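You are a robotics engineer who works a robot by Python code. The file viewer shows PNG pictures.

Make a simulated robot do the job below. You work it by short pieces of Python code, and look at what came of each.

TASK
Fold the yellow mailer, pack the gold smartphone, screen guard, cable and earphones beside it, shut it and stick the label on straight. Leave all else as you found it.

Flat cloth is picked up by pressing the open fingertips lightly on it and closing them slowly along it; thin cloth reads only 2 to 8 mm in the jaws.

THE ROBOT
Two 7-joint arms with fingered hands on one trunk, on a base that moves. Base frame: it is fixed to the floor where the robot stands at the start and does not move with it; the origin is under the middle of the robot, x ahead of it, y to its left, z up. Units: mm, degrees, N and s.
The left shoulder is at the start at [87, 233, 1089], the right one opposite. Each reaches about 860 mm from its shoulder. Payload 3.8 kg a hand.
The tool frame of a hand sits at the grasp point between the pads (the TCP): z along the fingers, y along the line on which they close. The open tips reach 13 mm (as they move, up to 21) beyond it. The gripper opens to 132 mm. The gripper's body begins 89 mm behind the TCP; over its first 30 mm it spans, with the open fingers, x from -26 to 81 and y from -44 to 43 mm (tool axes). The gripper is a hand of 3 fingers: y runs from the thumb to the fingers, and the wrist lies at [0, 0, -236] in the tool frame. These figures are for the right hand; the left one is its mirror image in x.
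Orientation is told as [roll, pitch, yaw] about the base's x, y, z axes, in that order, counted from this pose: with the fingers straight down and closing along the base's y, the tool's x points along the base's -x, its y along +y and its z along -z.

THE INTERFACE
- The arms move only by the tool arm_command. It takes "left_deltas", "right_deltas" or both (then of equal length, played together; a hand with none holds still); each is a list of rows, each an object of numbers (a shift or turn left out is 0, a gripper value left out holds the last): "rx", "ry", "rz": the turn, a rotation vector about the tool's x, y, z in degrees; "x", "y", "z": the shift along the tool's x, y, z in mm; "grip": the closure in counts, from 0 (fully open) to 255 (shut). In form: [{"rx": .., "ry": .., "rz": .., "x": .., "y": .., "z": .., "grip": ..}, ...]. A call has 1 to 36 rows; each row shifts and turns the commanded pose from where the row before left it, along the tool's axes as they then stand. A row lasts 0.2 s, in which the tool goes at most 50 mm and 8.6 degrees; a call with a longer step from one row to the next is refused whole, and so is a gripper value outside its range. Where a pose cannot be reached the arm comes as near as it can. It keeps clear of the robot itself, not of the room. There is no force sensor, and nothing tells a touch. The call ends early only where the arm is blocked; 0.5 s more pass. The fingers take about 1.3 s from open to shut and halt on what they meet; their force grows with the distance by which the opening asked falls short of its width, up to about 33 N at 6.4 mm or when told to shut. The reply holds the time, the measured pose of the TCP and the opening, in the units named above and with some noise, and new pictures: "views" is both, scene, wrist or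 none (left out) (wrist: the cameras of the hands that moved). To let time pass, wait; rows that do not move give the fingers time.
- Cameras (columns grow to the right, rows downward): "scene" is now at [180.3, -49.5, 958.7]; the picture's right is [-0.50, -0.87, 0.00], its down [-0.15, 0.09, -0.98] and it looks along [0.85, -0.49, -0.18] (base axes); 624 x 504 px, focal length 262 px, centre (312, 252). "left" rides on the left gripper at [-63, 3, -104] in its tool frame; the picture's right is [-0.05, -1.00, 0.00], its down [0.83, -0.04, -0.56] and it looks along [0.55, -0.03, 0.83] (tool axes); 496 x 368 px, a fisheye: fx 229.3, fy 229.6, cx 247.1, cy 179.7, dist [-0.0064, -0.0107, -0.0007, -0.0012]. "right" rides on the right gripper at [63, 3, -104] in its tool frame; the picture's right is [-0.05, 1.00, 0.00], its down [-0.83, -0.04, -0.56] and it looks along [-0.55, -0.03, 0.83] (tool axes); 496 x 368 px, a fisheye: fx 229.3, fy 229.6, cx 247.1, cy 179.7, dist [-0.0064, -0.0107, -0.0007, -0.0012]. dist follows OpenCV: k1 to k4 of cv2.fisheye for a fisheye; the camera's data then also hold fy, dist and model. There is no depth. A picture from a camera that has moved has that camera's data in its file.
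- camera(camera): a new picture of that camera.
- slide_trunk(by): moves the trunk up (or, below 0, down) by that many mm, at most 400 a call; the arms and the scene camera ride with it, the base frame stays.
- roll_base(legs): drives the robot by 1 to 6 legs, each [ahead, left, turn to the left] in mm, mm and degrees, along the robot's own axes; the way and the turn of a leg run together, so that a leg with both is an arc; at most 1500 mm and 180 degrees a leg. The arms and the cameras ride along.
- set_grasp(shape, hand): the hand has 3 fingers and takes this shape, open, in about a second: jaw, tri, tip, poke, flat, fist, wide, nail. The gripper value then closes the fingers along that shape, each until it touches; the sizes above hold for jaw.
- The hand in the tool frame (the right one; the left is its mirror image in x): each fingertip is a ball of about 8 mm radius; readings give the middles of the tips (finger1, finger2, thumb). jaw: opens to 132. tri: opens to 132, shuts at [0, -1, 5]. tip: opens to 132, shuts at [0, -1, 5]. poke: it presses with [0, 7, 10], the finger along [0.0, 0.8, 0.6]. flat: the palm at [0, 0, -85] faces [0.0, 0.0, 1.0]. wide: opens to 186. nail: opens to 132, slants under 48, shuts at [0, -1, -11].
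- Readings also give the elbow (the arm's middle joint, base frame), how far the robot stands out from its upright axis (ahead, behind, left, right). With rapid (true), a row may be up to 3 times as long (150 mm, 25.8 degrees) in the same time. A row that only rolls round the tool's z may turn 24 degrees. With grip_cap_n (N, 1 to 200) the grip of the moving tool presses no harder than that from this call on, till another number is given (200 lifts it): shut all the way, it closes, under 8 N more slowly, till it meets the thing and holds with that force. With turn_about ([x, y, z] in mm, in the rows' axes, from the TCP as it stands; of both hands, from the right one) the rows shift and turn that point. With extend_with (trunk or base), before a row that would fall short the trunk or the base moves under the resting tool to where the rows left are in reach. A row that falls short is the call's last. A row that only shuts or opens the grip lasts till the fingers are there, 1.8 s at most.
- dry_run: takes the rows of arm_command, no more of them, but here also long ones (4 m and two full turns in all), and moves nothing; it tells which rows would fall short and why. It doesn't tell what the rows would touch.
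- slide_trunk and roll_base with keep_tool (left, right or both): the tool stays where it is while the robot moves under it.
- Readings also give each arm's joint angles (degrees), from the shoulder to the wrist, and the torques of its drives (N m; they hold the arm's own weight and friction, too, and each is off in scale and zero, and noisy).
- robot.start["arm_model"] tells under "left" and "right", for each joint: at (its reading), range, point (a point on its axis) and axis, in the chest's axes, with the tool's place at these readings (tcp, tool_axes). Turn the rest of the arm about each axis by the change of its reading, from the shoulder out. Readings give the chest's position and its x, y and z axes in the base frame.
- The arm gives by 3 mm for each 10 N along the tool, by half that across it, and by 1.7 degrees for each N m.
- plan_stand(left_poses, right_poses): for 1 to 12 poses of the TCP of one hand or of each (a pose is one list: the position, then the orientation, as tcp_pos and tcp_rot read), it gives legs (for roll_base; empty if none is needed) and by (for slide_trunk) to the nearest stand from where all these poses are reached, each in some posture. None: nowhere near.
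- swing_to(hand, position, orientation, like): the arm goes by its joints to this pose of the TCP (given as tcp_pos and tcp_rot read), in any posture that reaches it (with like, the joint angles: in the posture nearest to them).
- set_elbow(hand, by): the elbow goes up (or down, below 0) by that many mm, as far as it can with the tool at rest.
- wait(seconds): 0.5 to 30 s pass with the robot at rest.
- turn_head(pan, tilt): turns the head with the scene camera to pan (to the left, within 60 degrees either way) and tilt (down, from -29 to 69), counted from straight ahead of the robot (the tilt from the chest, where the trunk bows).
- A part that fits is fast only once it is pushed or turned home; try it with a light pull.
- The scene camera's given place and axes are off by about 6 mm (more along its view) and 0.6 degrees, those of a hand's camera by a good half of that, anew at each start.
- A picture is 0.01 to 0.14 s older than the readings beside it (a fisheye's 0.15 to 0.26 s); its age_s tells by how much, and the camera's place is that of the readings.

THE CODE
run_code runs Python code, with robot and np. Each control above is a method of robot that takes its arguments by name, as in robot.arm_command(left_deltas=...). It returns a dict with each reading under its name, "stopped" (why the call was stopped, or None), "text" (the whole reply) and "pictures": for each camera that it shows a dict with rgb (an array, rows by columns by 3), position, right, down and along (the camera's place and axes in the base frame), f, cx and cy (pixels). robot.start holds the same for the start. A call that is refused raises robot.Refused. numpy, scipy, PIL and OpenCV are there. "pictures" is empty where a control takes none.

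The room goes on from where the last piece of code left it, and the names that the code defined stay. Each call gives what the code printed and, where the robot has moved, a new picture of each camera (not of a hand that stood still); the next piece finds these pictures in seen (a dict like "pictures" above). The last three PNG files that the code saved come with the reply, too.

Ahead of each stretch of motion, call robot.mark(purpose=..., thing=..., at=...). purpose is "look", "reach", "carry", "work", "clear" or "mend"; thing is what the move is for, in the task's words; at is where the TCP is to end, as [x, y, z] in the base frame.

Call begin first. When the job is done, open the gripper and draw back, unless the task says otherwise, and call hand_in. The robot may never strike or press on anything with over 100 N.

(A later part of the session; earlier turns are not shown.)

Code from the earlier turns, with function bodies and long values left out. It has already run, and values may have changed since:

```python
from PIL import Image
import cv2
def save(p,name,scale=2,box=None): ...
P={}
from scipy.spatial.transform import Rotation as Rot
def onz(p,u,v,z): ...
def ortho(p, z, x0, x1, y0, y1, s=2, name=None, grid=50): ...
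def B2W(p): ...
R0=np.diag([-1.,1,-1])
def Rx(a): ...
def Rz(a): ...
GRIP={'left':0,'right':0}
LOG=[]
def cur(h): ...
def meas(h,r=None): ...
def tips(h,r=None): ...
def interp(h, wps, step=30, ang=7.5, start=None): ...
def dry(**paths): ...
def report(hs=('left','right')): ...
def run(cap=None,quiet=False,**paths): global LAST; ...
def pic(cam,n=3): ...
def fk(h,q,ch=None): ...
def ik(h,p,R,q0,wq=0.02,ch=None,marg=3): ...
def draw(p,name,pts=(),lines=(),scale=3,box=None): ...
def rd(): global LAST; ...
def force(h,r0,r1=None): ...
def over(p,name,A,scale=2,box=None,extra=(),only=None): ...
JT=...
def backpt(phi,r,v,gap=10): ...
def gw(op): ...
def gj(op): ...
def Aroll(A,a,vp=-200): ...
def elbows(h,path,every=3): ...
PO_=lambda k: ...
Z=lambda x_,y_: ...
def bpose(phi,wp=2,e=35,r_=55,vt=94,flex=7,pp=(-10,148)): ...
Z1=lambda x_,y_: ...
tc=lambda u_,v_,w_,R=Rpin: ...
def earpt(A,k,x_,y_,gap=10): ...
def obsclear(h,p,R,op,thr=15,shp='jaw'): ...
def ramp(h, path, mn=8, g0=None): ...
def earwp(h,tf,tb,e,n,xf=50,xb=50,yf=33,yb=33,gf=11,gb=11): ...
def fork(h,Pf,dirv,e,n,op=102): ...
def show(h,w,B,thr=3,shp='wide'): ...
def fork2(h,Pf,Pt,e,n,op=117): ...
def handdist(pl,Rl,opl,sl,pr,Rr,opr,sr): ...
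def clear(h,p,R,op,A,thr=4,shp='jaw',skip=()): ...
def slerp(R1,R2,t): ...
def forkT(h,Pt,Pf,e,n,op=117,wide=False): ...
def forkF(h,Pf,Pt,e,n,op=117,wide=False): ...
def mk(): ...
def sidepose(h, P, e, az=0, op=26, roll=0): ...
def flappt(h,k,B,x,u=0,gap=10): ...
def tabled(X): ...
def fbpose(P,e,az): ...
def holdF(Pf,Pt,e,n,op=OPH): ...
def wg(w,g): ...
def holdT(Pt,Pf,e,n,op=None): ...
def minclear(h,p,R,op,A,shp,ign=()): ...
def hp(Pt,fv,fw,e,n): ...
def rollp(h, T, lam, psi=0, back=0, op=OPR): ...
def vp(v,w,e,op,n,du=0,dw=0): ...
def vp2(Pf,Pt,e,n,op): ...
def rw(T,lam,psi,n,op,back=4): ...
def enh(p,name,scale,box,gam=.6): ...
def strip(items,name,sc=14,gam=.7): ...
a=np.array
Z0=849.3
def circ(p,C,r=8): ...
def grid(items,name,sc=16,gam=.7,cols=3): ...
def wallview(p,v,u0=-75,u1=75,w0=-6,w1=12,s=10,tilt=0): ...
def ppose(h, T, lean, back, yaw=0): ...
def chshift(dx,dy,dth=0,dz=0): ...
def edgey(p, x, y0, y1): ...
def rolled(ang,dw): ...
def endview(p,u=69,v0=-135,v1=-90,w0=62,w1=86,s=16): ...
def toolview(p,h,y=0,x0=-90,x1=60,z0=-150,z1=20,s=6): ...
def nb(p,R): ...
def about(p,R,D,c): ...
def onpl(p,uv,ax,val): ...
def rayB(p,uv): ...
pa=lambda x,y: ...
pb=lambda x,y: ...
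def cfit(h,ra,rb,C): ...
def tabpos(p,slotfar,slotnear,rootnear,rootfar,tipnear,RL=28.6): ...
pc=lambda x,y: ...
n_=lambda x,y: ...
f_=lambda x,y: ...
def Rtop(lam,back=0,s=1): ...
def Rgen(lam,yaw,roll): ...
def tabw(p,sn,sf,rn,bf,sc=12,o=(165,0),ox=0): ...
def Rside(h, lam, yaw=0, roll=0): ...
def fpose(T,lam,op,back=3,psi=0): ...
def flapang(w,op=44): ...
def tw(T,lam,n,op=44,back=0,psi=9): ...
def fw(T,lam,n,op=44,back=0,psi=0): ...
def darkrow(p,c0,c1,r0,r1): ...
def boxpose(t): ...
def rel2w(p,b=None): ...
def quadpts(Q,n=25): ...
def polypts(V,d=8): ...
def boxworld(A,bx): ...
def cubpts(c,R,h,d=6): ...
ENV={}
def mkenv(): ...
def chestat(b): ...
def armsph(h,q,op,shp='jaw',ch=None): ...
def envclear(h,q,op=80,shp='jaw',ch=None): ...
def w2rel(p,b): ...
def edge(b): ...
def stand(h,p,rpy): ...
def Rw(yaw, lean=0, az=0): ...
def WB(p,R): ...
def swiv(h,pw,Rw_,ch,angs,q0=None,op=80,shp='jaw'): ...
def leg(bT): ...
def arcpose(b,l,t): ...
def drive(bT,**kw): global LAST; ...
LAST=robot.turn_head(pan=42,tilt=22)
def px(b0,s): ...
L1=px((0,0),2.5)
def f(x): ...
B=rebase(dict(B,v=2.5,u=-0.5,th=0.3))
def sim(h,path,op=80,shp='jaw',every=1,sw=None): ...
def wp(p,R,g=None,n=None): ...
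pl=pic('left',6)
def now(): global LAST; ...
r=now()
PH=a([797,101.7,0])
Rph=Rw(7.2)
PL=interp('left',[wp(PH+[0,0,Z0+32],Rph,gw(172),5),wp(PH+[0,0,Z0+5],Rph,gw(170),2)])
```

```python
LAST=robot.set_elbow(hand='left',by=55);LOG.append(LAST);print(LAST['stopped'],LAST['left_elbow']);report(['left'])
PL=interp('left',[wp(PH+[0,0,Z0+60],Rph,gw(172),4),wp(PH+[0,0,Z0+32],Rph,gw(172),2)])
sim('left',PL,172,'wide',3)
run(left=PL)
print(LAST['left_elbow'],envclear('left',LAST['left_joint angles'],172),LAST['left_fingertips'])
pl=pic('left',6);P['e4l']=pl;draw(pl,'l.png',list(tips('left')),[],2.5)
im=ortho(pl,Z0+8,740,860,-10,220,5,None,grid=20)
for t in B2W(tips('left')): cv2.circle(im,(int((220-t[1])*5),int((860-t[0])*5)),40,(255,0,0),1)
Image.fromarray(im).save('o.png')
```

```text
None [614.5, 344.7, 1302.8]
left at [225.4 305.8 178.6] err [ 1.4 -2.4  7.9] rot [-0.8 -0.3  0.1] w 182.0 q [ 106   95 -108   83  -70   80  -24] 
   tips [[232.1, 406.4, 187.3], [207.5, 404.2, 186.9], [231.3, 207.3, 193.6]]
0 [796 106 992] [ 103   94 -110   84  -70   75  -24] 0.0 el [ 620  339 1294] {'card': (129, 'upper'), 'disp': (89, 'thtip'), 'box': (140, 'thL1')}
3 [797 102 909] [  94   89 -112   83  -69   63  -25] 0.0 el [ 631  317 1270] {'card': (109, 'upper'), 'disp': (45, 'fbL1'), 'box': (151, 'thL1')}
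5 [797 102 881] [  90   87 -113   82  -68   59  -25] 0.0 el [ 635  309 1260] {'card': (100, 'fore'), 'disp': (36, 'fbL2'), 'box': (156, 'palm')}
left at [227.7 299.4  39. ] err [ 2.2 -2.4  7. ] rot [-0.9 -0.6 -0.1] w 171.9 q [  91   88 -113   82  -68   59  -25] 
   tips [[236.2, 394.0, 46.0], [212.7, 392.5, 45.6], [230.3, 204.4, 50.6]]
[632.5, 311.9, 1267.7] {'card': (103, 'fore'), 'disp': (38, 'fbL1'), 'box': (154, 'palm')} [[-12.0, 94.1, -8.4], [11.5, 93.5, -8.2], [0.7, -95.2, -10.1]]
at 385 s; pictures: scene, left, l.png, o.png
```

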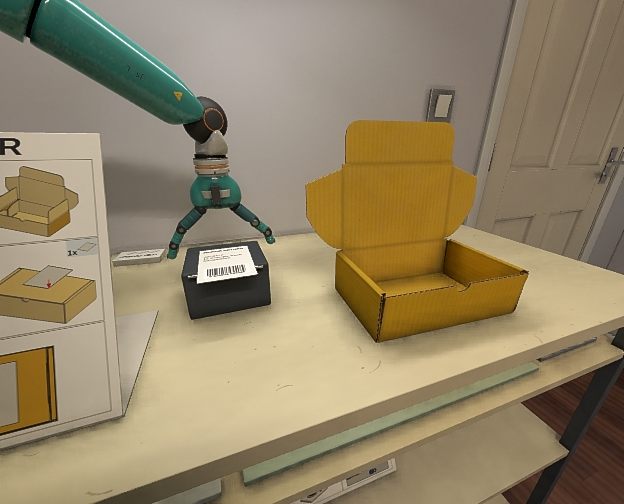

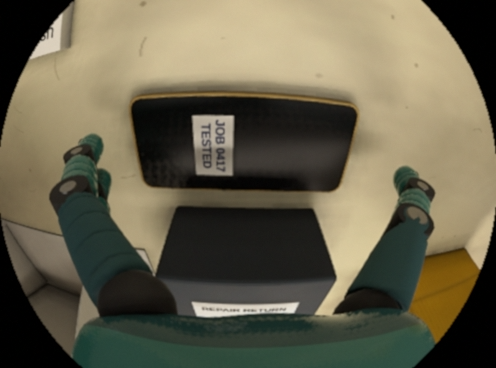

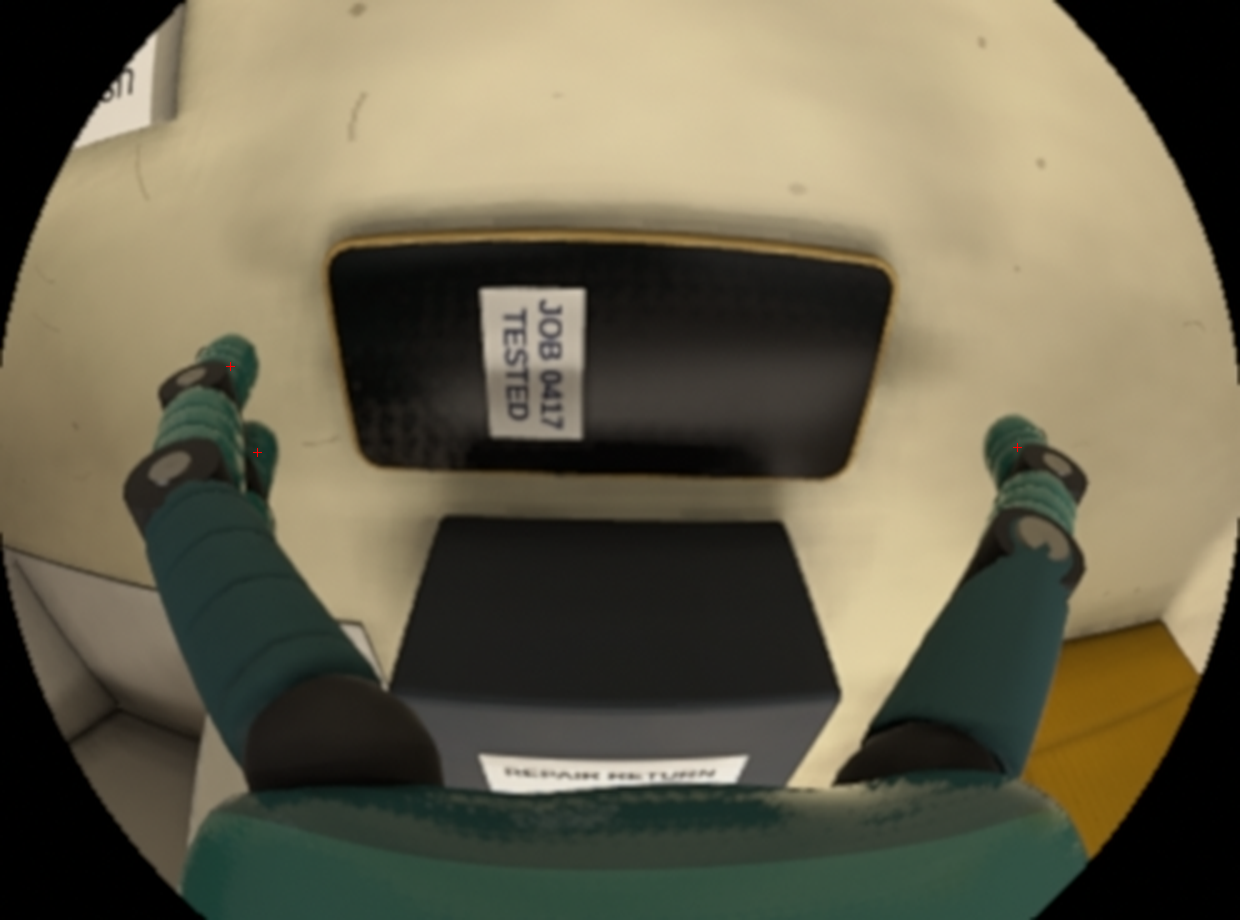

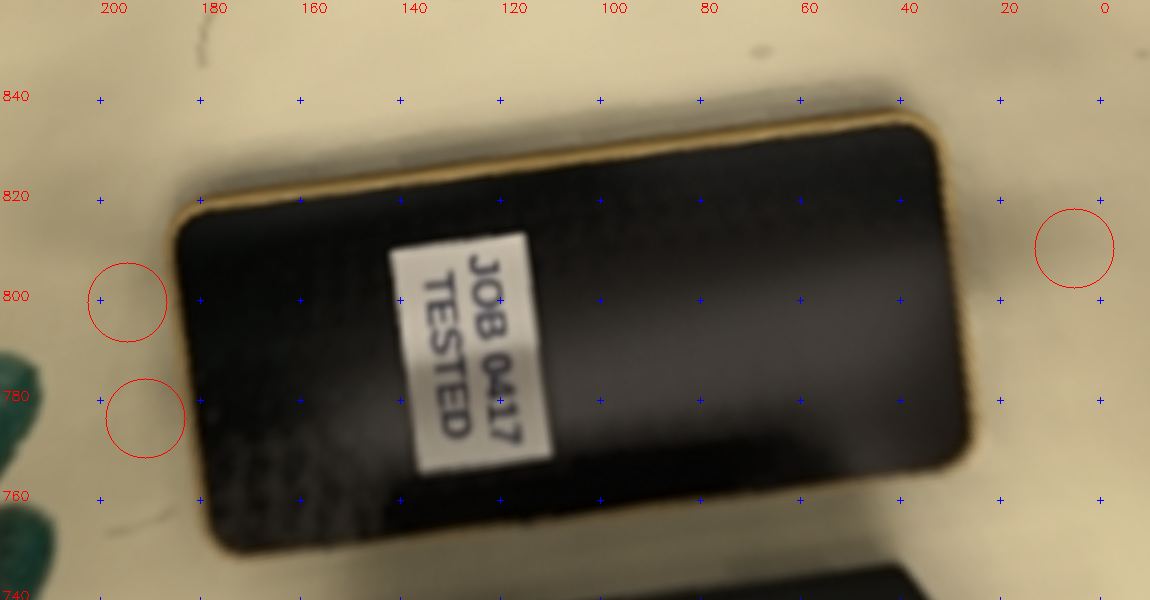

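```python
def bias(h):
    p,R=meas(h);pc,Rc=cur(h);return p-pc,R@Rc.T
def comp(h,p,R,b):  # command that lands on the measured pose p,R
    return np.array(p,float)-b[0],b[1].T@R
bl=bias('left');r0=LAST
pG,RG=WB([793.6,106.0,Z0+3.5],Rz(7.3)@Rx(0.6)@R0)
pc,Rc=comp('left',pG,RG,bl)
PL=interp('left',[(pc+[0,0,16],Rc,gw(172),2),(pc,Rc,gw(172),2)])
run(left=PL,cap=16);print(force('left',r0))
run(left=[(pc,Rc,255)]*3,cap=16);rd();report(['left']);print(force('left',r0),LAST['left_fingertips'])
pl=pic('left',4);draw(pl,'l.png',list(tips('left')),[],2.5)
```

```text
left at [221.7 305.4   3.9] err [ 1.4 -3.3  7.4] rot [-1.  -0.3 -0.3] w 171.8 q [  87   85 -114   80  -68   56  -25] 
   tips [[230.3, 399.8, 13.1], [206.9, 398.4, 13.0], [224.4, 210.2, 13.2]]
[ 1.  -0.6 -0.4]
left at [223.7 305.1   6.4] err [ 3.5 -3.7  9.9] rot [-1.1 -0.5 -0.4] w 154.8 q [  87   85 -113   80  -68   56  -25] 
   tips [[232.6, 389.1, 8.2], [208.0, 388.4, 7.8], [226.6, 219.1, 8.4]]
left at [223.7 305.1   6.4] err [ 3.5 -3.7  9.9] rot [-1.1 -0.5 -0.4] w 154.8 q [  87   85 -113   80  -68   56  -25] 
   tips [[232.6, 389.1, 8.2], [208.0, 388.4, 7.8], [226.6, 219.1, 8.4]]
[ 0.6 -2.4  2.1] [[-11.7, 83.7, -1.2], [12.9, 83.8, -0.8], [0.1, -86.0, -2.6]]
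at 389 s; pictures: scene, left, l.png
```

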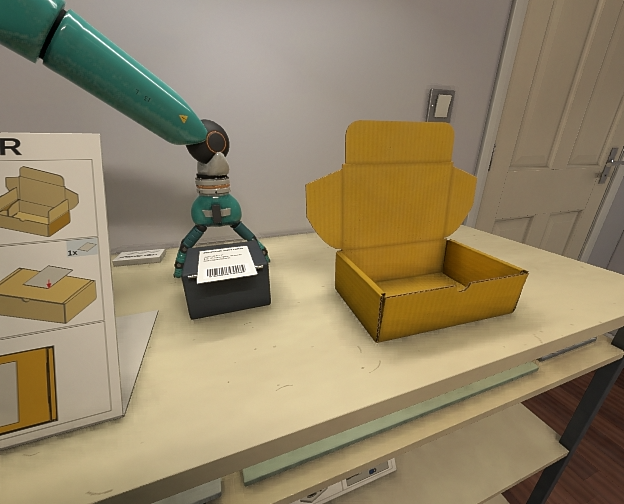

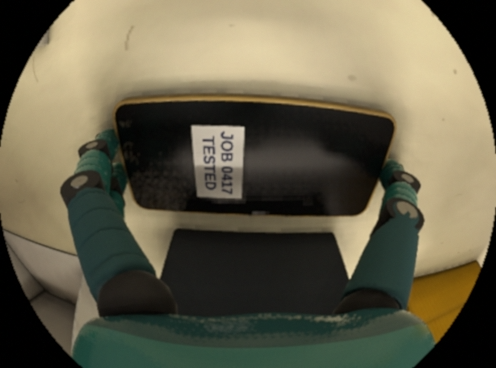

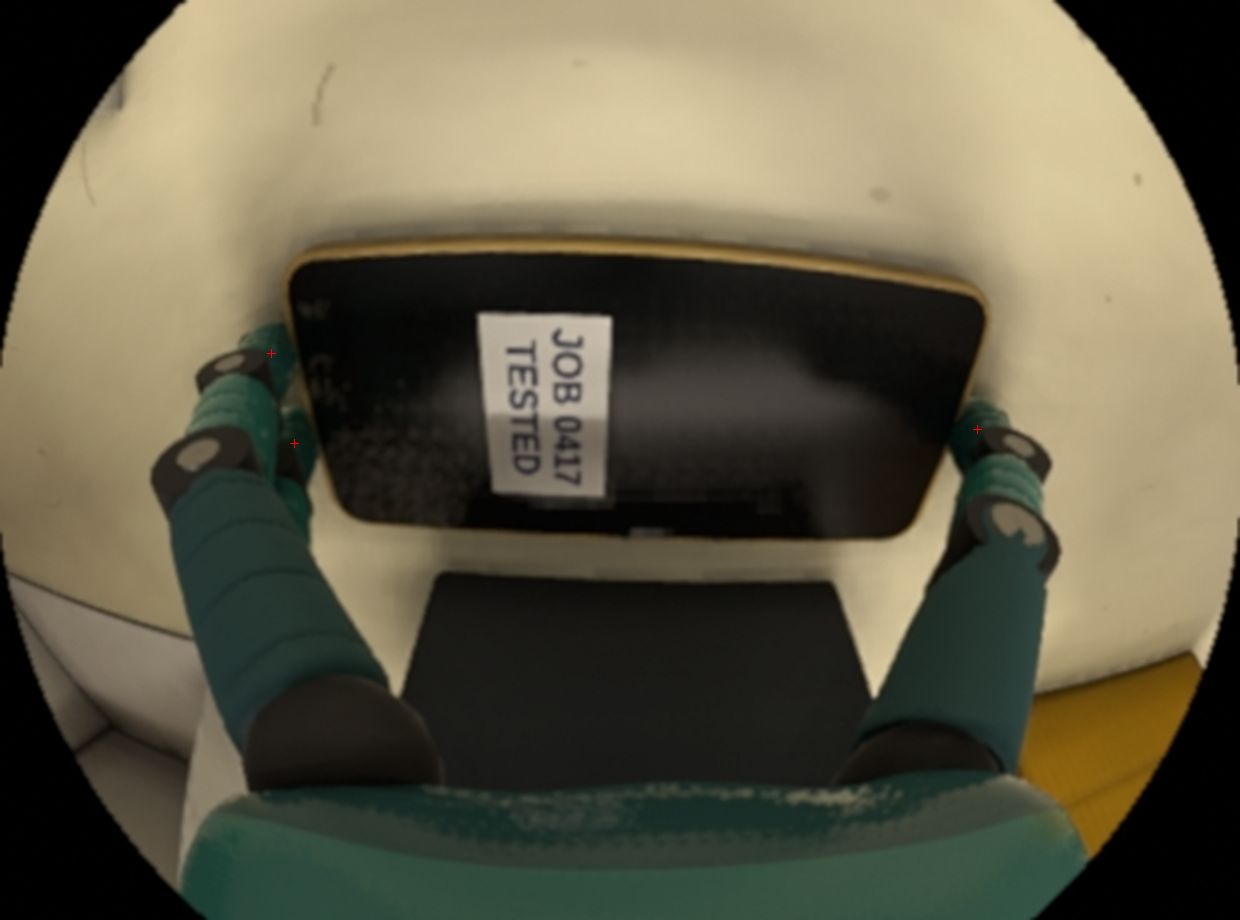

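```python
robot.mark(purpose='carry',thing='gold smartphone',at=[float(x) for x in B2W([-10,0,10])])
PL=interp('left',[(pc+[0,0,14],Rc,255,2),(pc+[0,0,40],Rc,255,2)])
run(left=PL,cap=16);print(force('left',r0),LAST['left_fingertips'])
pl=pic('left',4);draw(pl,'l.png',list(tips('left')),[],2.5)
```

```text
left at [222.5 307.3  44.8] err [ 2.3 -1.5  8.3] rot [-0.9 -0.5 -0.2] w 154.7 q [  91   89 -112   83  -69   62  -24] 
   tips [[232.5, 392.9, 47.5], [206.5, 390.5, 46.5], [225.7, 221.3, 46.5]]
[ 0.7  0.2 -0.5] [[-13.2, 85.2, -1.8], [12.9, 83.8, -0.8], [0.1, -86.0, -2.6]]
at 390 s; pictures: scene, left, l.png
```

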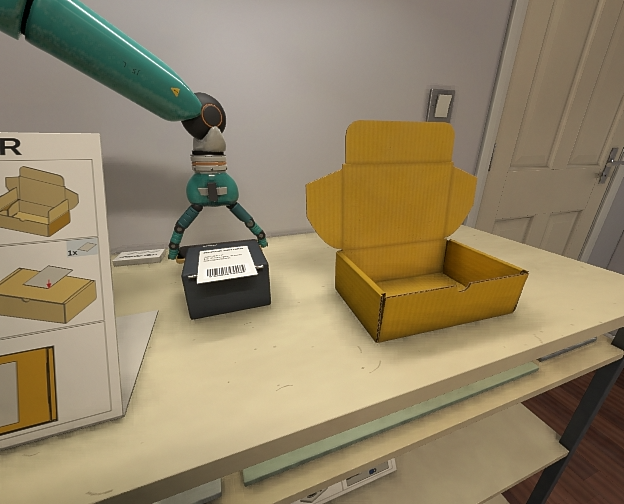

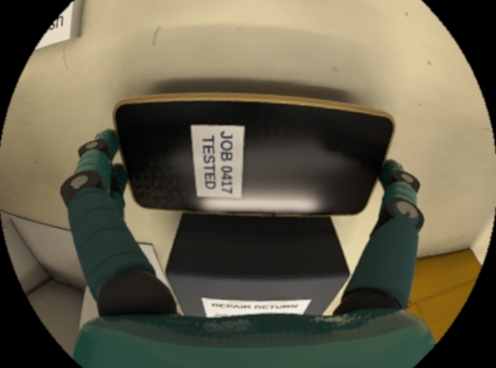

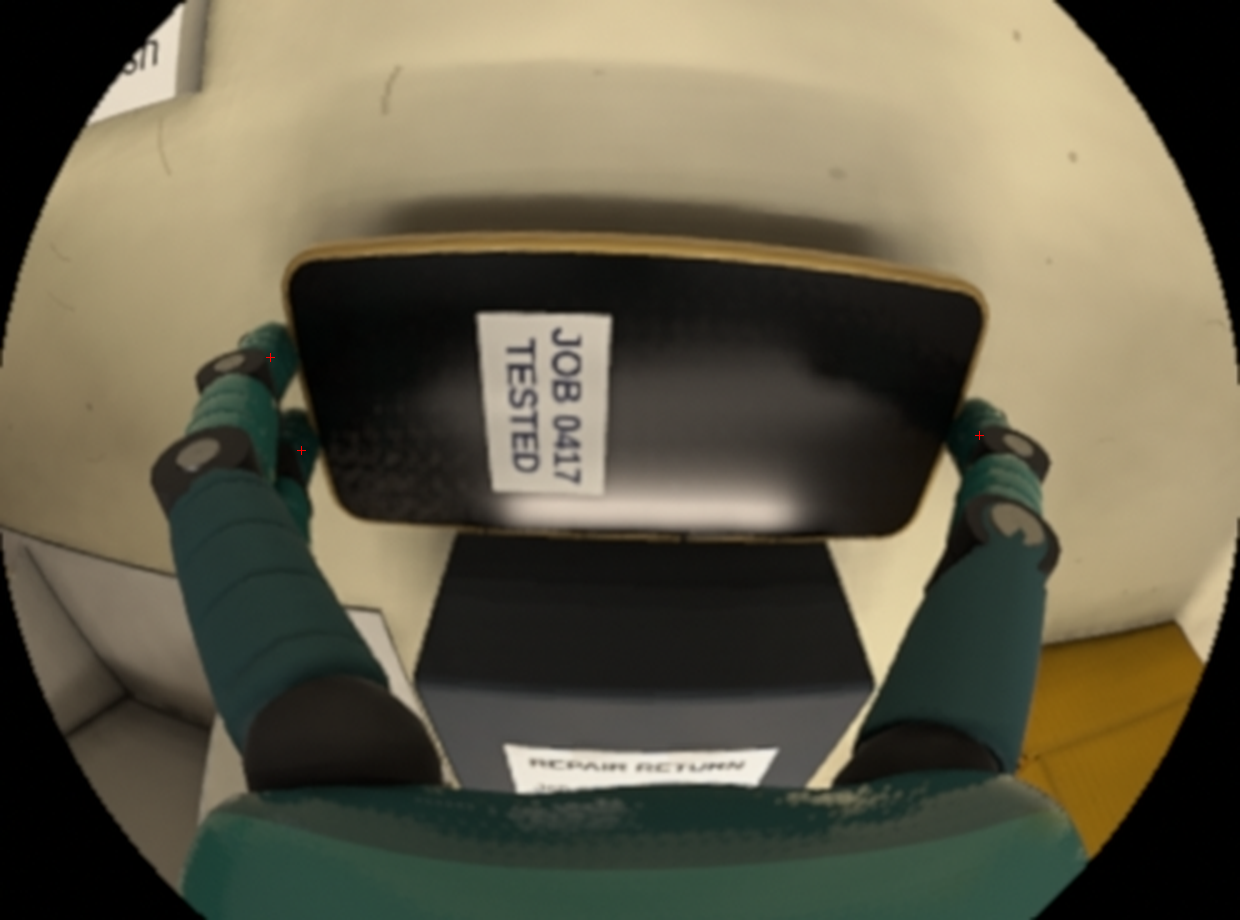

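```python
from scipy.interpolate import CubicSpline,PchipInterpolator
def spline(h,wps,step=34,ang=7.8,start=None,ease=True):
    # smooth path through the waypoints (box frame): (pos,R,grip)
    p,R=start[:2] if start else cur(h);g=start[2] if start else GRIP[h]
    Ps=[np.array(p,float)];Rs=[R];G=[g]
    for w in wps: Ps.append(np.array(w[0],float));Rs.append(w[1] if w[1] is not None else Rs[-1]);G.append(w[2] if len(w)>2 and w[2] is not None else G[-1])
    d=[max(np.linalg.norm(Ps[i+1]-Ps[i])/step,np.degrees(Rot.from_matrix(Rs[i].T@Rs[i+1]).magnitude())/ang,.3) for i in range(len(Ps)-1)];s=np.r_[0,np.cumsum(d)]
    cs=PchipInterpolator(s,np.array(Ps));out=[];L=s[-1]
    for n in range(int(np.ceil(L)),200):
        if ease and n>=3: w=np.ones(n);w[0]=w[-1]=.5
        else: w=np.ones(n)
        ts=np.cumsum(w)/w.sum()*L;out=[]
        for t in ts:
            i=min(np.searchsorted(s,t-1e-9)-1,len(d)-1);i=max(i,0);k=(t-s[i])/d[i]
            out.append((cs(t),Rs[i]@Rot.from_rotvec(Rot.from_matrix(Rs[i].T@Rs[i+1]).as_rotvec()*k).as_matrix(),G[i+1]))
        o=[(Ps[0],Rs[0])]+out
        if max(np.linalg.norm(o[i+1][0]-o[i][0]) for i in range(n))<=min(step*1.3,49) and max(np.degrees(Rot.from_matrix(o[i][1].T@o[i+1][1]).magnitude()) for i in range(n))<=8.5: return out
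def simb(h,path,op,shp='jaw',held=None,every=1,b=None):
    q=np.array(LAST[h+'_joint angles']);b=b or bias(h)
    for i,(p_,R_,g_) in enumerate(path):
        pm,Rm=p_+b[0],b[1]@R_
        q,e=ik(h,pm,Rm,q);ec=envclear(h,q,op,shp);hc=''
        if held is not None: X=B2W(held@Rm.T+pm);hc={k:int(t.query(X)[0].min()) for k,t in ENV.items()}
        if i%every==0 or i==len(path)-1: print(i,B2W(pm).round().astype(int),q.round().astype(int),round(e,1),'el',B2W(fk(h,q)[2][3]).round().astype(int),ec,hc)
def cw(p,R,g=None,b=None):
    p_,R_=comp('left',*WB(p,R),b or bias('left'));return (p_,R_,g)
def cb(p,R,g=None,b=None,h='left'):
    p_,R_=comp(h,np.array(p,float),R,b or bias(h));return (p_,R_,g)
heldP=cubpts(a([0,0,2]),np.eye(3),a([36,78,4.5]))
Rv0=Rx(0.6)@R0
PL=spline('left',[cw([790,100,990],Rz(7.3)@Rv0,255),cw([740,65,1075],Rz(7)@Rv0),cw([640,20,1085],Rz(6)@Rv0),cw([565,-90,1040],Rz(5)@Rv0),cb([-18,0,135],Rv0),cb([-14,0,100],Rv0)],step=32)
simb('left',PL,155,'wide',heldP);dry(left=PL)
```

```text
0 [793 107 912] [  93   90 -112   84  -69   64  -24] 0.0 el [ 629  321 1272] {'card': (111, 'upper'), 'disp': (42, 'fbL1'), 'box': (152, 'thL1')} {'card': 106, 'disp': 17, 'box': 140}
1 [793 105 946] [  97   92 -110   84  -70   69  -24] 0.0 el [ 625  328 1283] {'card': (120, 'upper'), 'disp': (51, 'fbtip'), 'box': (145, 'thL1')} {'card': 126, 'disp': 20, 'box': 127}
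2 [791 102 978] [ 100   93 -109   85  -70   74  -23] 0.0 el [ 621  333 1291] {'card': (127, 'upper'), 'disp': (67, 'fbtip'), 'box': (137, 'thL1')} {'card': 149, 'disp': 47, 'box': 118}
3 [ 786   96 1009] [ 104   94 -108   85  -70   78  -22] 0.0 el [ 618  335 1299] {'card': (133, 'upper'), 'disp': (89, 'fbtip'), 'box': (128, 'thL1')} {'card': 155, 'disp': 77, 'box': 107}
4 [ 772   86 1043] [ 108   94 -106   86  -70   83  -19] 0.0 el [ 615  336 1308] {'card': (135, 'fbL1'), 'disp': (115, 'fbtip'), 'box': (110, 'thtip')} {'card': 129, 'disp': 110, 'box': 87}
5 [ 752   72 1068] [ 111   94 -105   89  -70   87  -15] 0.0 el [ 613  334 1315] {'card': (116, 'fbL0'), 'disp': (138, 'fbtip'), 'box': (93, 'thtip')} {'card': 107, 'disp': 136, 'box': 69}
6 [ 730   60 1077] [ 113   93 -104   93  -70   87  -11] 0.0 el [ 612  332 1319] {'card': (98, 'fbL0'), 'disp': (147, 'fbtip'), 'box': (74, 'thtip')} {'card': 91, 'disp': 145, 'box': 52}
7 [ 699   47 1082] [ 114   93 -103   98  -69   88   -5] 0.0 el [ 611  331 1323] {'card': (77, 'fbtip'), 'disp': (151, 'fbtip'), 'box': (52, 'thtip')} {'card': 76, 'disp': 149, 'box': 42}
8 [ 665   34 1084] [ 116   92 -103  103  -69   87    1] 0.0 el [ 610  325 1328] {'card': (64, 'fbtip'), 'disp': (152, 'fbtip'), 'box': (41, 'thtip')} {'card': 74, 'disp': 150, 'box': 42}
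9 [ 637   18 1085] [ 117   90 -102  107  -68   86    6] 0.0 el [ 611  313 1332] {'card': (71, 'fbtip'), 'disp': (153, 'fbtip'), 'box': (48, 'thtip')} {'card': 86, 'disp': 151, 'box': 40}
10 [ 613   -3 1080] [ 117   86 -102  108  -67   84   11] 0.0 el [ 612  293 1337] {'card': (89, 'fctip'), 'disp': (148, 'fctip'), 'box': (62, 'thtip')} {'card': 105, 'disp': 146, 'box': 38}
11 [ 589  -29 1069] [ 116   81 -102  109  -67   82   15] 0.0 el [ 613  264 1339] {'card': (114, 'fctip'), 'disp': (137, 'fctip'), 'box': (82, 'thtip')} {'card': 129, 'disp': 135, 'box': 53}
12 [ 572  -58 1055] [ 115   75 -101  107  -68   79   18] 0.0 el [ 612  232 1338] {'card': (142, 'fctip'), 'disp': (127, 'fctip'), 'box': (83, 'cam')} {'card': 156, 'disp': 122, 'box': 68}
13 [ 565  -86 1042] [ 114   70 -101  103  -68   78   19] 0.0 el [ 610  201 1334] {'card': (163, 'upper'), 'disp': (119, 'fctip'), 'box': (66, 'cam')} {'card': 183, 'disp': 115, 'box': 75}
14 [ 568 -119 1031] [ 112   64 -101   96  -68   77   18] 0.0 el [ 605  170 1326] {'card': (161, 'upper'), 'disp': (121, 'fctip'), 'box': (49, 'cam')} {'card': 215, 'disp': 120, 'box': 73}
15 [ 572 -159 1020] [ 110   57 -101   86  -67   77   15] 0.0 el [ 595  131 1315] {'card': (157, 'upper'), 'disp': (136, 'fctip'), 'box': (44, 'cam')} {'card': 255, 'disp': 136, 'box': 72}
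16 [ 576 -195 1008] [ 108   50 -100   76  -67   78   11] 0.0 el [ 582   96 1299] {'card': (154, 'upper'), 'disp': (156, 'fctip'), 'box': (41, 'cam')} {'card': 292, 'disp': 156, 'box': 71}
17 [ 580 -218  993] [ 106   45 -100   68  -67   78    9] 0.0 el [ 572   74 1284] {'card': (152, 'upper'), 'disp': (166, 'fctip'), 'box': (37, 'cam')} {'card': 314, 'disp': 169, 'box': 67}
18 [ 583 -220  968] [ 104   44 -101   67  -67   76    8] 0.0 el [ 572   69 1271] {'card': (145, 'upper'), 'disp': (158, 'fctip'), 'box': (31, 'cam')} {'card': 317, 'disp': 163, 'box': 45}
19 [ 585 -220  949] [ 102   43 -101   67  -68   74    8] 0.0 el [ 573   67 1261] {'card': (139, 'upper'), 'disp': (153, 'fctip'), 'box': (26, 'cam')} {'card': 316, 'disp': 159, 'box': 32}
every row is in reach
left fingertips at the last pose, as now bent (base frame): [[588.0, -134.0, 953.0], [564.0, -137.0, 952.0], [592.0, -305.0, 950.0]]
at 390 s; pictures: scene
```

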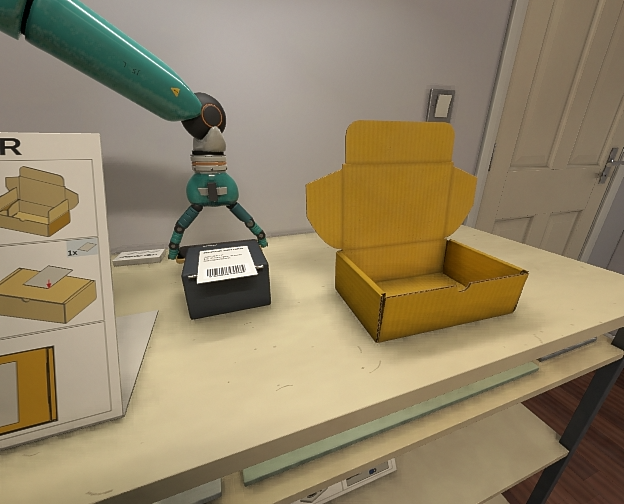

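```python
run(left=PL,cap=16);print(LAST['left_elbow'])
pl=pic('left',5);P['e5l']=pl;over(pl,'l.png',B,2.5)
ps=pic('scene',5);P['e5s']=ps;over(ps,'s.png',B,4,(290,60,560,360))
```

```text
left at [-16.3   2.  102. ] err [-0.   0.5 10.3] rot [-0.8 -0.4  0.1] w 152.1 q [ 103   44 -103   67  -67   73    8] 
   tips [[-5.2, 85.8, 104.3], [-28.8, 86.2, 103.1], [-16.2, -83.7, 102.8]]
[572.1, 67.7, 1267.0]
at 394 s; pictures: scene, left, l.png, s.png
```

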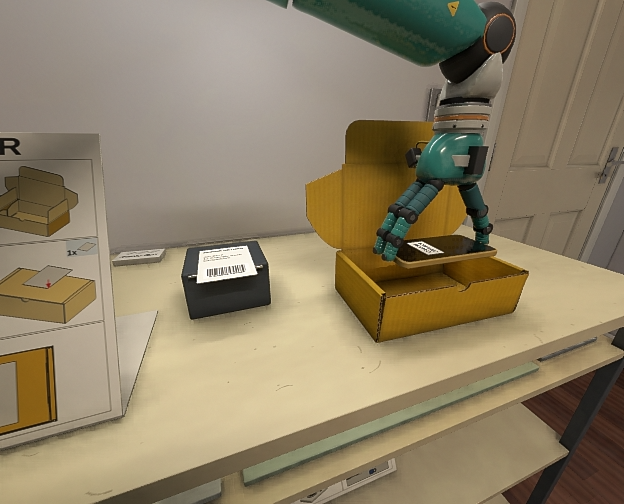

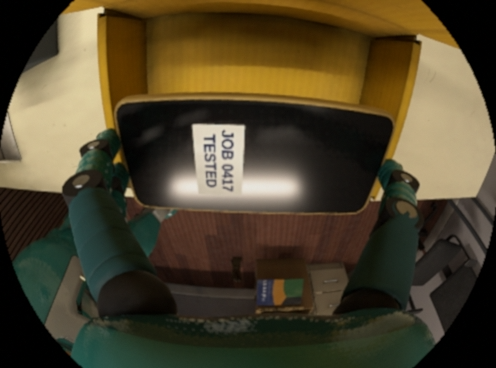

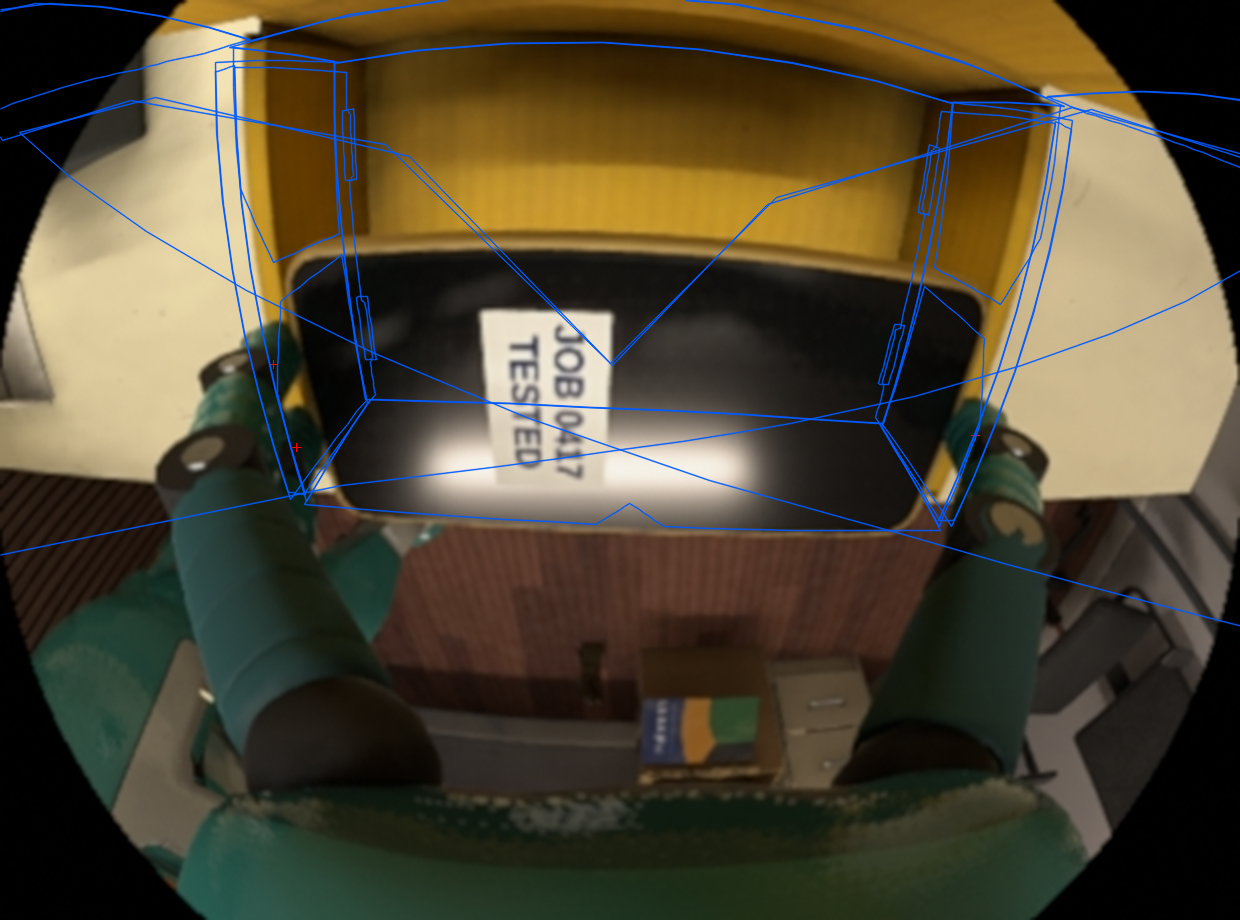

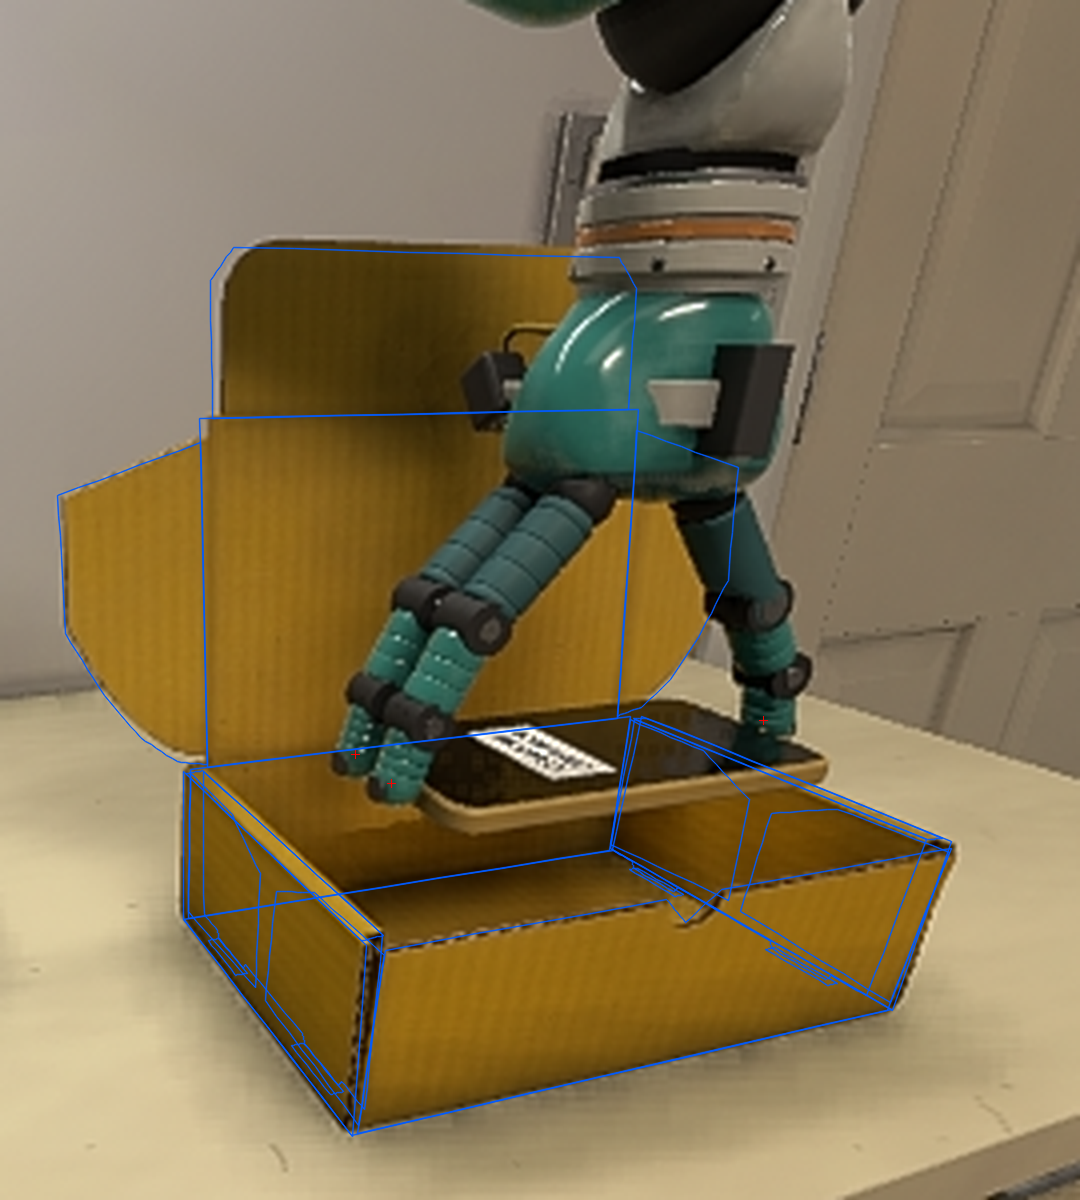

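```python
bl=bias('left');r0=LAST
pc,Rc,_=cb([-12,-0.5,8.3],Rv0,b=bl)
PL=interp('left',[(pc+[-1,0,45],Rc,255,2),(pc+[0,0,10],Rc,255,2),(pc,Rc,255,2)])
run(left=PL,cap=16);print(force('left',r0),LAST['left_fingertips'])
pl=pic('left',5);P['e6l']=pl;save(pl,'l.png',2.5)
ps=pic('scene',5);over(ps,'s.png',B,4,(290,60,560,360))
```

```text
left at [-9.7 -2.3 11.6] err [ 2.3 -1.4 13.6] rot [-0.9 -0.4 -0.2] w 152.6 q [  94   38 -104   61  -70   66    6] 
   tips [[2.2, 81.4, 13.6], [-21.4, 82.0, 12.3], [-10.3, -88.0, 12.7]]
[0.3 0.5 6.7] [[-11.5, 83.8, -1.3], [12.1, 84.3, 0.0], [0.3, -85.7, -1.8]]
at 396 s; pictures: scene, left, l.png, s.png
```

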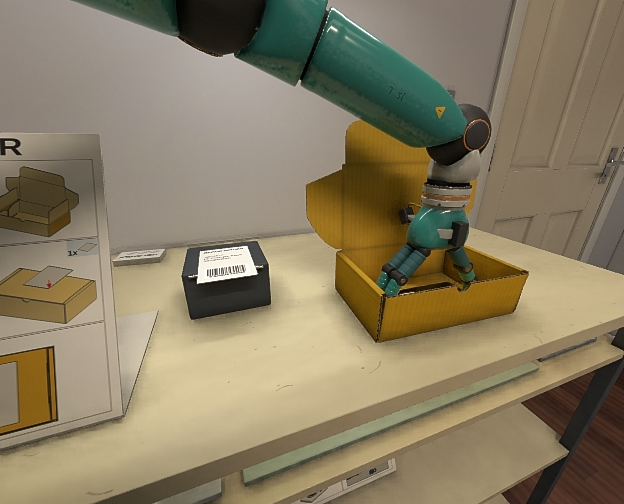

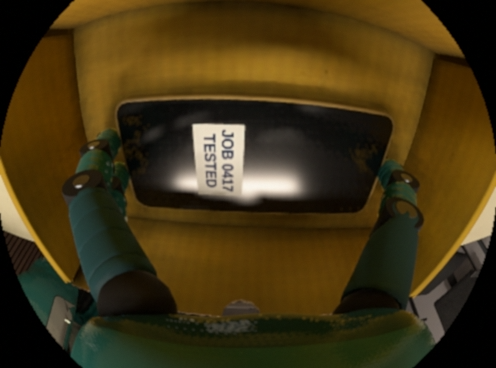

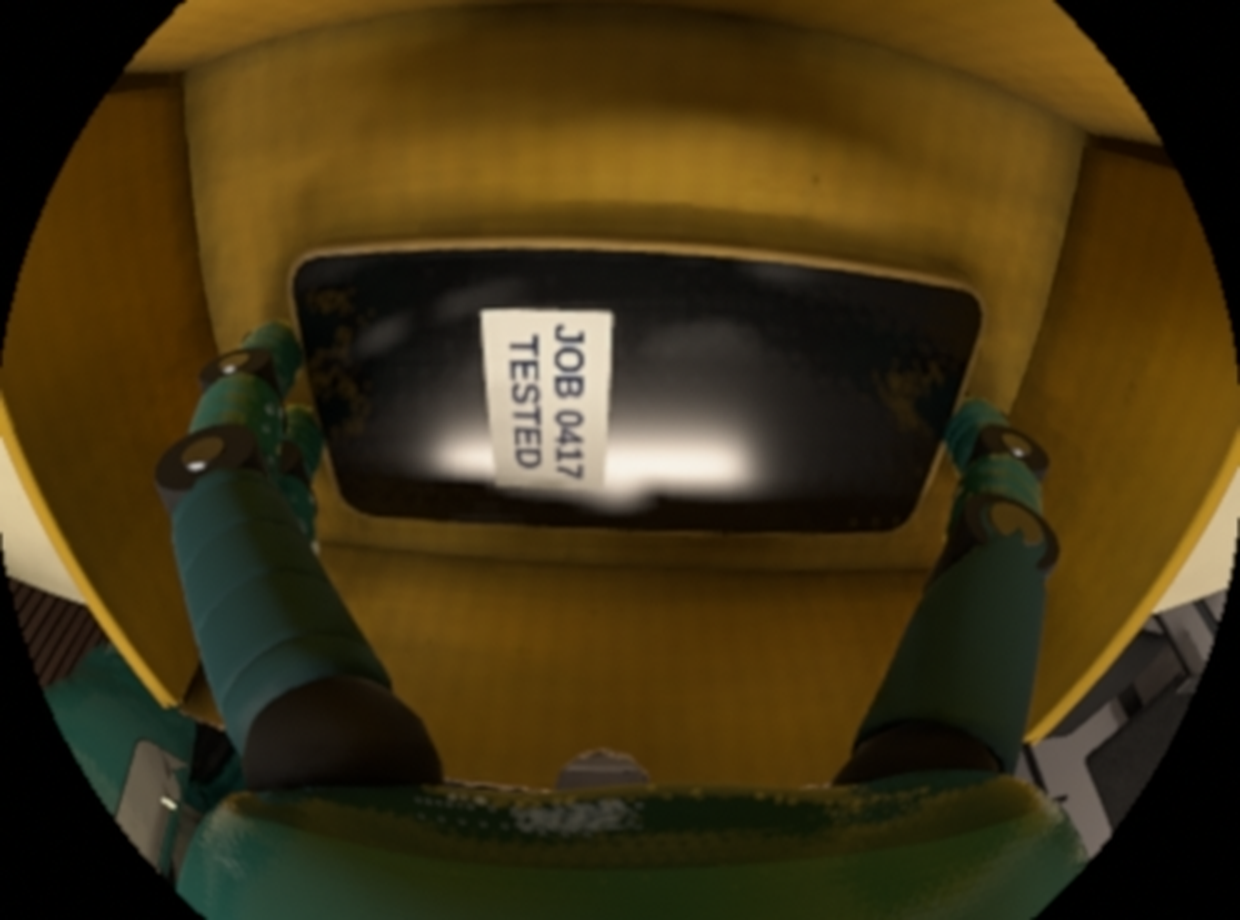

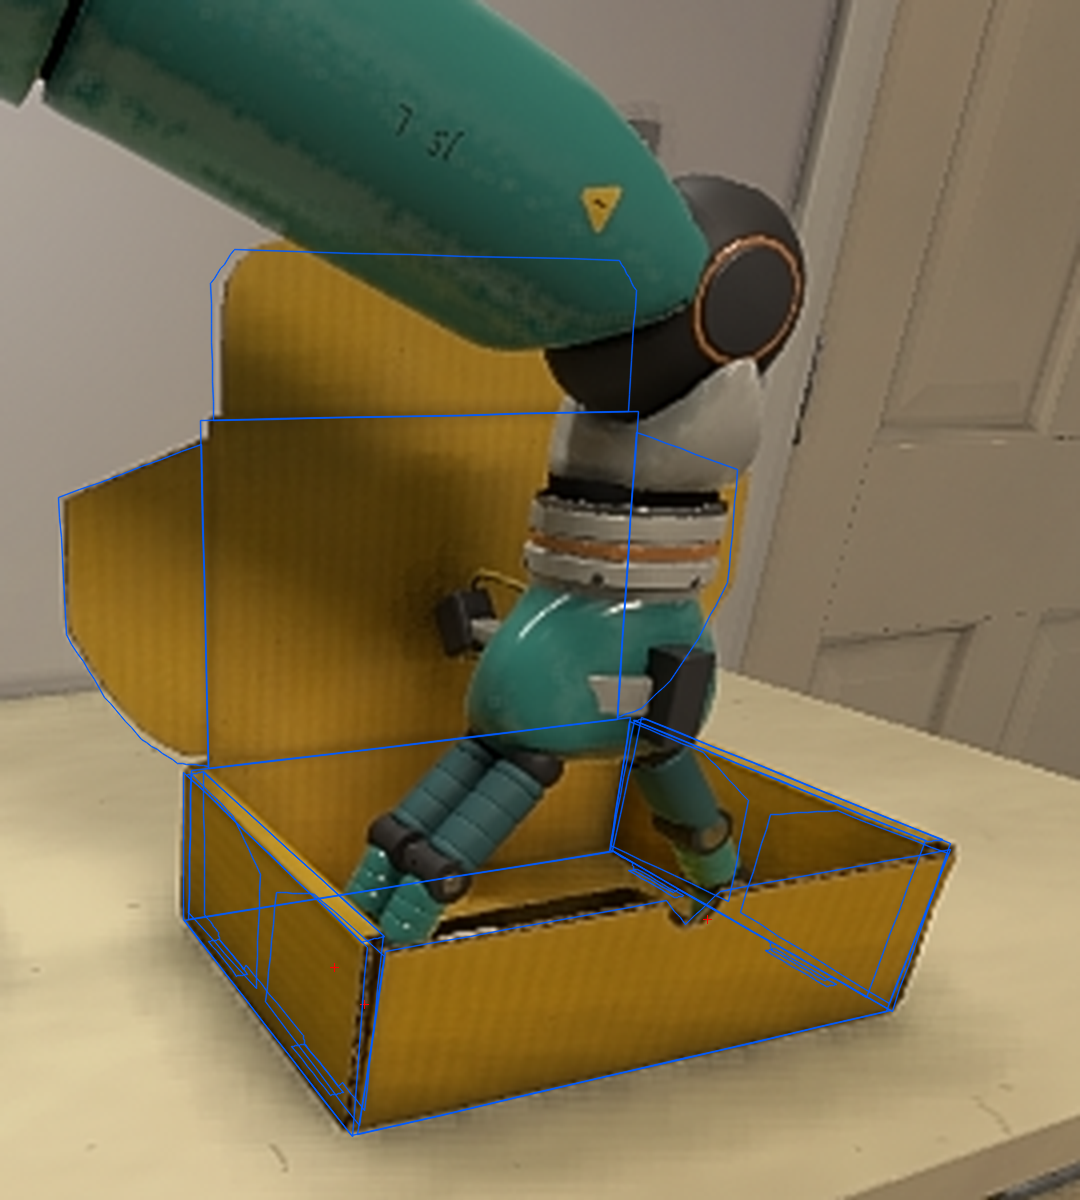

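```python
print('blue',onz(P['e3l'],*L1(42,322),Z0+3),onz(P['e3l'],*L1(33,248),Z0+3),'green',[onz(P['e3l'],*L1(*u),Z0+12).round() for u in[(88,150),(121,180),(92,256),(56,222)]])
print('white',[onz(P['e3l'],*L1(*u),Z0+14).round() for u in[(219,101),(364,87),(226,20)]])
bl=(a([1.5,-1,9.5]),bl[1])
pc,Rc=cur('left')
P1=[(pc+[0,0,2],Rc,gw(167))]*3
P2=spline('left',[(pc+[-3,0,60],Rc,gw(167)),cb([-22,10,135],Rv0,gw(167),bl),cw([570,-80,1050],Rz(4)@Rv0,gw(125),bl),cw([650,20,1095],Rz(3)@Rv0,None,bl),cw([770,170,1110],Rz(2)@Rv0,None,bl),cw([790,420,1080],Rz(0)@Rv0,None,bl),cw([780,600,1010],Rz(0)@Rv0,None,bl)],step=38,start=(pc+[0,0,2],Rc,gw(167)))
PL=P1+P2
simb('left',PL,140,'wide',b=bl);dry(left=PL)
```

```text
blue [711.9 551.6 852.3] [774.4 550.5 852.3] green [array([841., 453., 861.]), array([817., 416., 861.]), array([768., 453., 861.]), array([795., 498., 861.])]
white [array([857., 330., 863.]), array([860., 241., 863.]), array([905., 333., 863.])]
0 [ 589 -222  859] [  94   38 -104   61  -70   66    6] 0.0 el [ 567   52 1208] {'card': (116, 'upper'), 'disp': (158, 'fctip'), 'box': (-2, 'thtip')} 
1 [ 589 -222  859] [  94   38 -104   61  -70   66    6] 0.0 el [ 567   52 1208] {'card': (116, 'upper'), 'disp': (158, 'fctip'), 'box': (-2, 'thtip')} 
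2 [ 589 -222  859] [  94   38 -104   61  -70   66    6] 0.0 el [ 567   52 1208] {'card': (116, 'upper'), 'disp': (158, 'fctip'), 'box': (-2, 'thtip')} 
3 [ 588 -222  878] [  96   39 -103   63  -70   68    7] 0.0 el [ 569   55 1221] {'card': (121, 'upper'), 'disp': (159, 'fctip'), 'box': (12, 'cam')} 
4 [ 586 -222  917] [  99   41 -103   65  -69   71    8] 0.0 el [ 571   60 1243] {'card': (132, 'upper'), 'disp': (160, 'fctip'), 'box': (20, 'cam')} 
5 [ 580 -218  958] [ 103   44 -102   68  -67   74    9] 0.0 el [ 572   69 1268] {'card': (143, 'upper'), 'disp': (161, 'fctip'), 'box': (32, 'cam')} 
6 [ 576 -208  990] [ 106   47 -101   72  -67   76   10] 0.0 el [ 576   82 1288] {'card': (152, 'upper'), 'disp': (162, 'fctip'), 'box': (40, 'cam')} 
7 [ 574 -181 1011] [ 109   53 -101   80  -67   77   12] 0.0 el [ 587  110 1306] {'card': (156, 'upper'), 'disp': (149, 'fctip'), 'box': (42, 'cam')} 
8 [ 572 -140 1027] [ 111   60 -101   90  -67   77   15] 0.0 el [ 599  149 1322] {'card': (161, 'upper'), 'disp': (130, 'fctip'), 'box': (45, 'cam')} 
9 [ 570  -99 1042] [ 113   68 -102   99  -67   78   17] 0.0 el [ 607  190 1333] {'card': (163, 'upper'), 'disp': (120, 'fctip'), 'box': (56, 'cam')} 
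10 [ 572  -67 1057] [ 115   74 -102  105  -67   79   16] 0.0 el [ 611  224 1340] {'card': (158, 'fctip'), 'disp': (124, 'fctip'), 'box': (78, 'cam')} 
11 [ 592  -38 1072] [ 116   79 -102  106  -67   82   13] 0.0 el [ 612  256 1341] {'card': (130, 'fctip'), 'disp': (135, 'fctip'), 'box': (82, 'thtip')} 
12 [ 621  -10 1086] [ 117   85 -102  105  -67   85    7] 0.0 el [ 612  286 1338] {'card': (104, 'fbtip'), 'disp': (149, 'fctip'), 'box': (59, 'thtip')} 
13 [ 649   19 1095] [ 117   90 -102  104  -67   88    1] 0.0 el [ 610  313 1334] {'card': (80, 'fbtip'), 'disp': (157, 'fbtip'), 'box': (50, 'thtip')} 
14 [ 675   48 1100] [ 117   94 -102  102  -68   90   -5] 0.0 el [ 607  337 1328] {'card': (67, 'fbtip'), 'disp': (164, 'fbtip'), 'box': (57, 'thtip')} 
15 [ 704   77 1104] [ 117   97 -103   99  -69   92  -12] 0.0 el [ 604  356 1323] {'card': (77, 'fbtip'), 'disp': (169, 'fctip'), 'box': (80, 'thtip')} 
16 [ 733  107 1107] [ 116  100 -103   95  -71   94  -19] 0.0 el [ 600  371 1318] {'card': (102, 'fbtip'), 'disp': (170, 'thtip'), 'box': (112, 'thtip')} 
17 [ 756  138 1109] [ 116  103 -103   91  -72   95  -25] 0.0 el [ 596  386 1313] {'card': (129, 'fbtip'), 'disp': (173, 'thtip'), 'box': (146, 'thtip')} 
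18 [ 770  170 1110] [ 116  106 -103   89  -73   96  -30] 0.0 el [ 589  403 1308] {'card': (145, 'upper'), 'disp': (176, 'thtip'), 'box': (176, 'thtip')} 
19 [ 777  204 1109] [ 116  111 -103   89  -74   98  -35] 0.0 el [ 580  423 1301] {'card': (142, 'upper'), 'disp': (177, 'thtip'), 'box': (206, 'thtip')} 
20 [ 783  242 1106] [ 116  115 -103   89  -76   99  -39] 0.0 el [ 569  443 1293] {'card': (138, 'upper'), 'disp': (177, 'thtip'), 'box': (239, 'thtip')} 
21 [ 787  281 1102] [ 115  119 -103   88  -78  100  -45] 0.0 el [ 557  462 1285] {'card': (135, 'upper'), 'disp': (182, 'thtip'), 'box': (273, 'thtip')} 
22 [ 789  321 1097] [ 115  123 -103   86  -79  100  -50] 0.0 el [ 544  480 1277] {'card': (131, 'upper'), 'disp': (193, 'thtip'), 'box': (309, 'thtip')} 
23 [ 791  361 1090] [ 114  127 -103   85  -81  100  -56] 0.0 el [ 530  495 1270] {'card': (129, 'upper'), 'disp': (211, 'thtip'), 'box': (345, 'thtip')} 
24 [ 791  401 1084] [ 113  130 -103   82  -82  100  -62] 0.0 el [ 518  507 1264] {'card': (126, 'upper'), 'disp': (232, 'thtip'), 'box': (381, 'thtip')} 
25 [ 789  438 1076] [ 113  133 -104   79  -84  100  -68] 0.0 el [ 506  517 1260] {'card': (124, 'upper'), 'disp': (256, 'thtip'), 'box': (415, 'thtip')} 
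26 [ 788  475 1066] [ 112  135 -105   76  -85   99  -74] 0.0 el [ 497  524 1255] {'card': (122, 'fore'), 'disp': (281, 'thtip'), 'box': (439, 'upper')} 
27 [ 786  511 1052] [ 112  137 -107   72  -85   97  -80] 0.0 el [ 490  529 1251] {'card': (117, 'fore'), 'disp': (307, 'thtip'), 'box': (439, 'upper')} 
28 [ 784  547 1036] [ 113  138 -110   67  -85   95  -87] 0.0 el [ 486  532 1246] {'card': (112, 'fore'), 'disp': (334, 'thtip'), 'box': (439, 'upper')} 
29 [ 781  582 1019] [ 114  138 -114   60  -85   92  -93] 0.0 el [ 486  533 1240] {'card': (103, 'fore'), 'disp': (361, 'upper'), 'box': (439, 'upper')} 
30 [ 780  600 1010] [ 116  138 -117   56  -85   91  -97] 0.0 el [ 488  532 1237] {'card': (98, 'fore'), 'disp': (362, 'upper'), 'box': (439, 'upper')} 
every row is in reach
left fingertips at the last pose, as now bent (base frame): [[794.0, 684.0, 1010.0], [770.0, 684.0, 1009.0], [781.0, 514.0, 1007.0]]
at 396 s; pictures: scene
```

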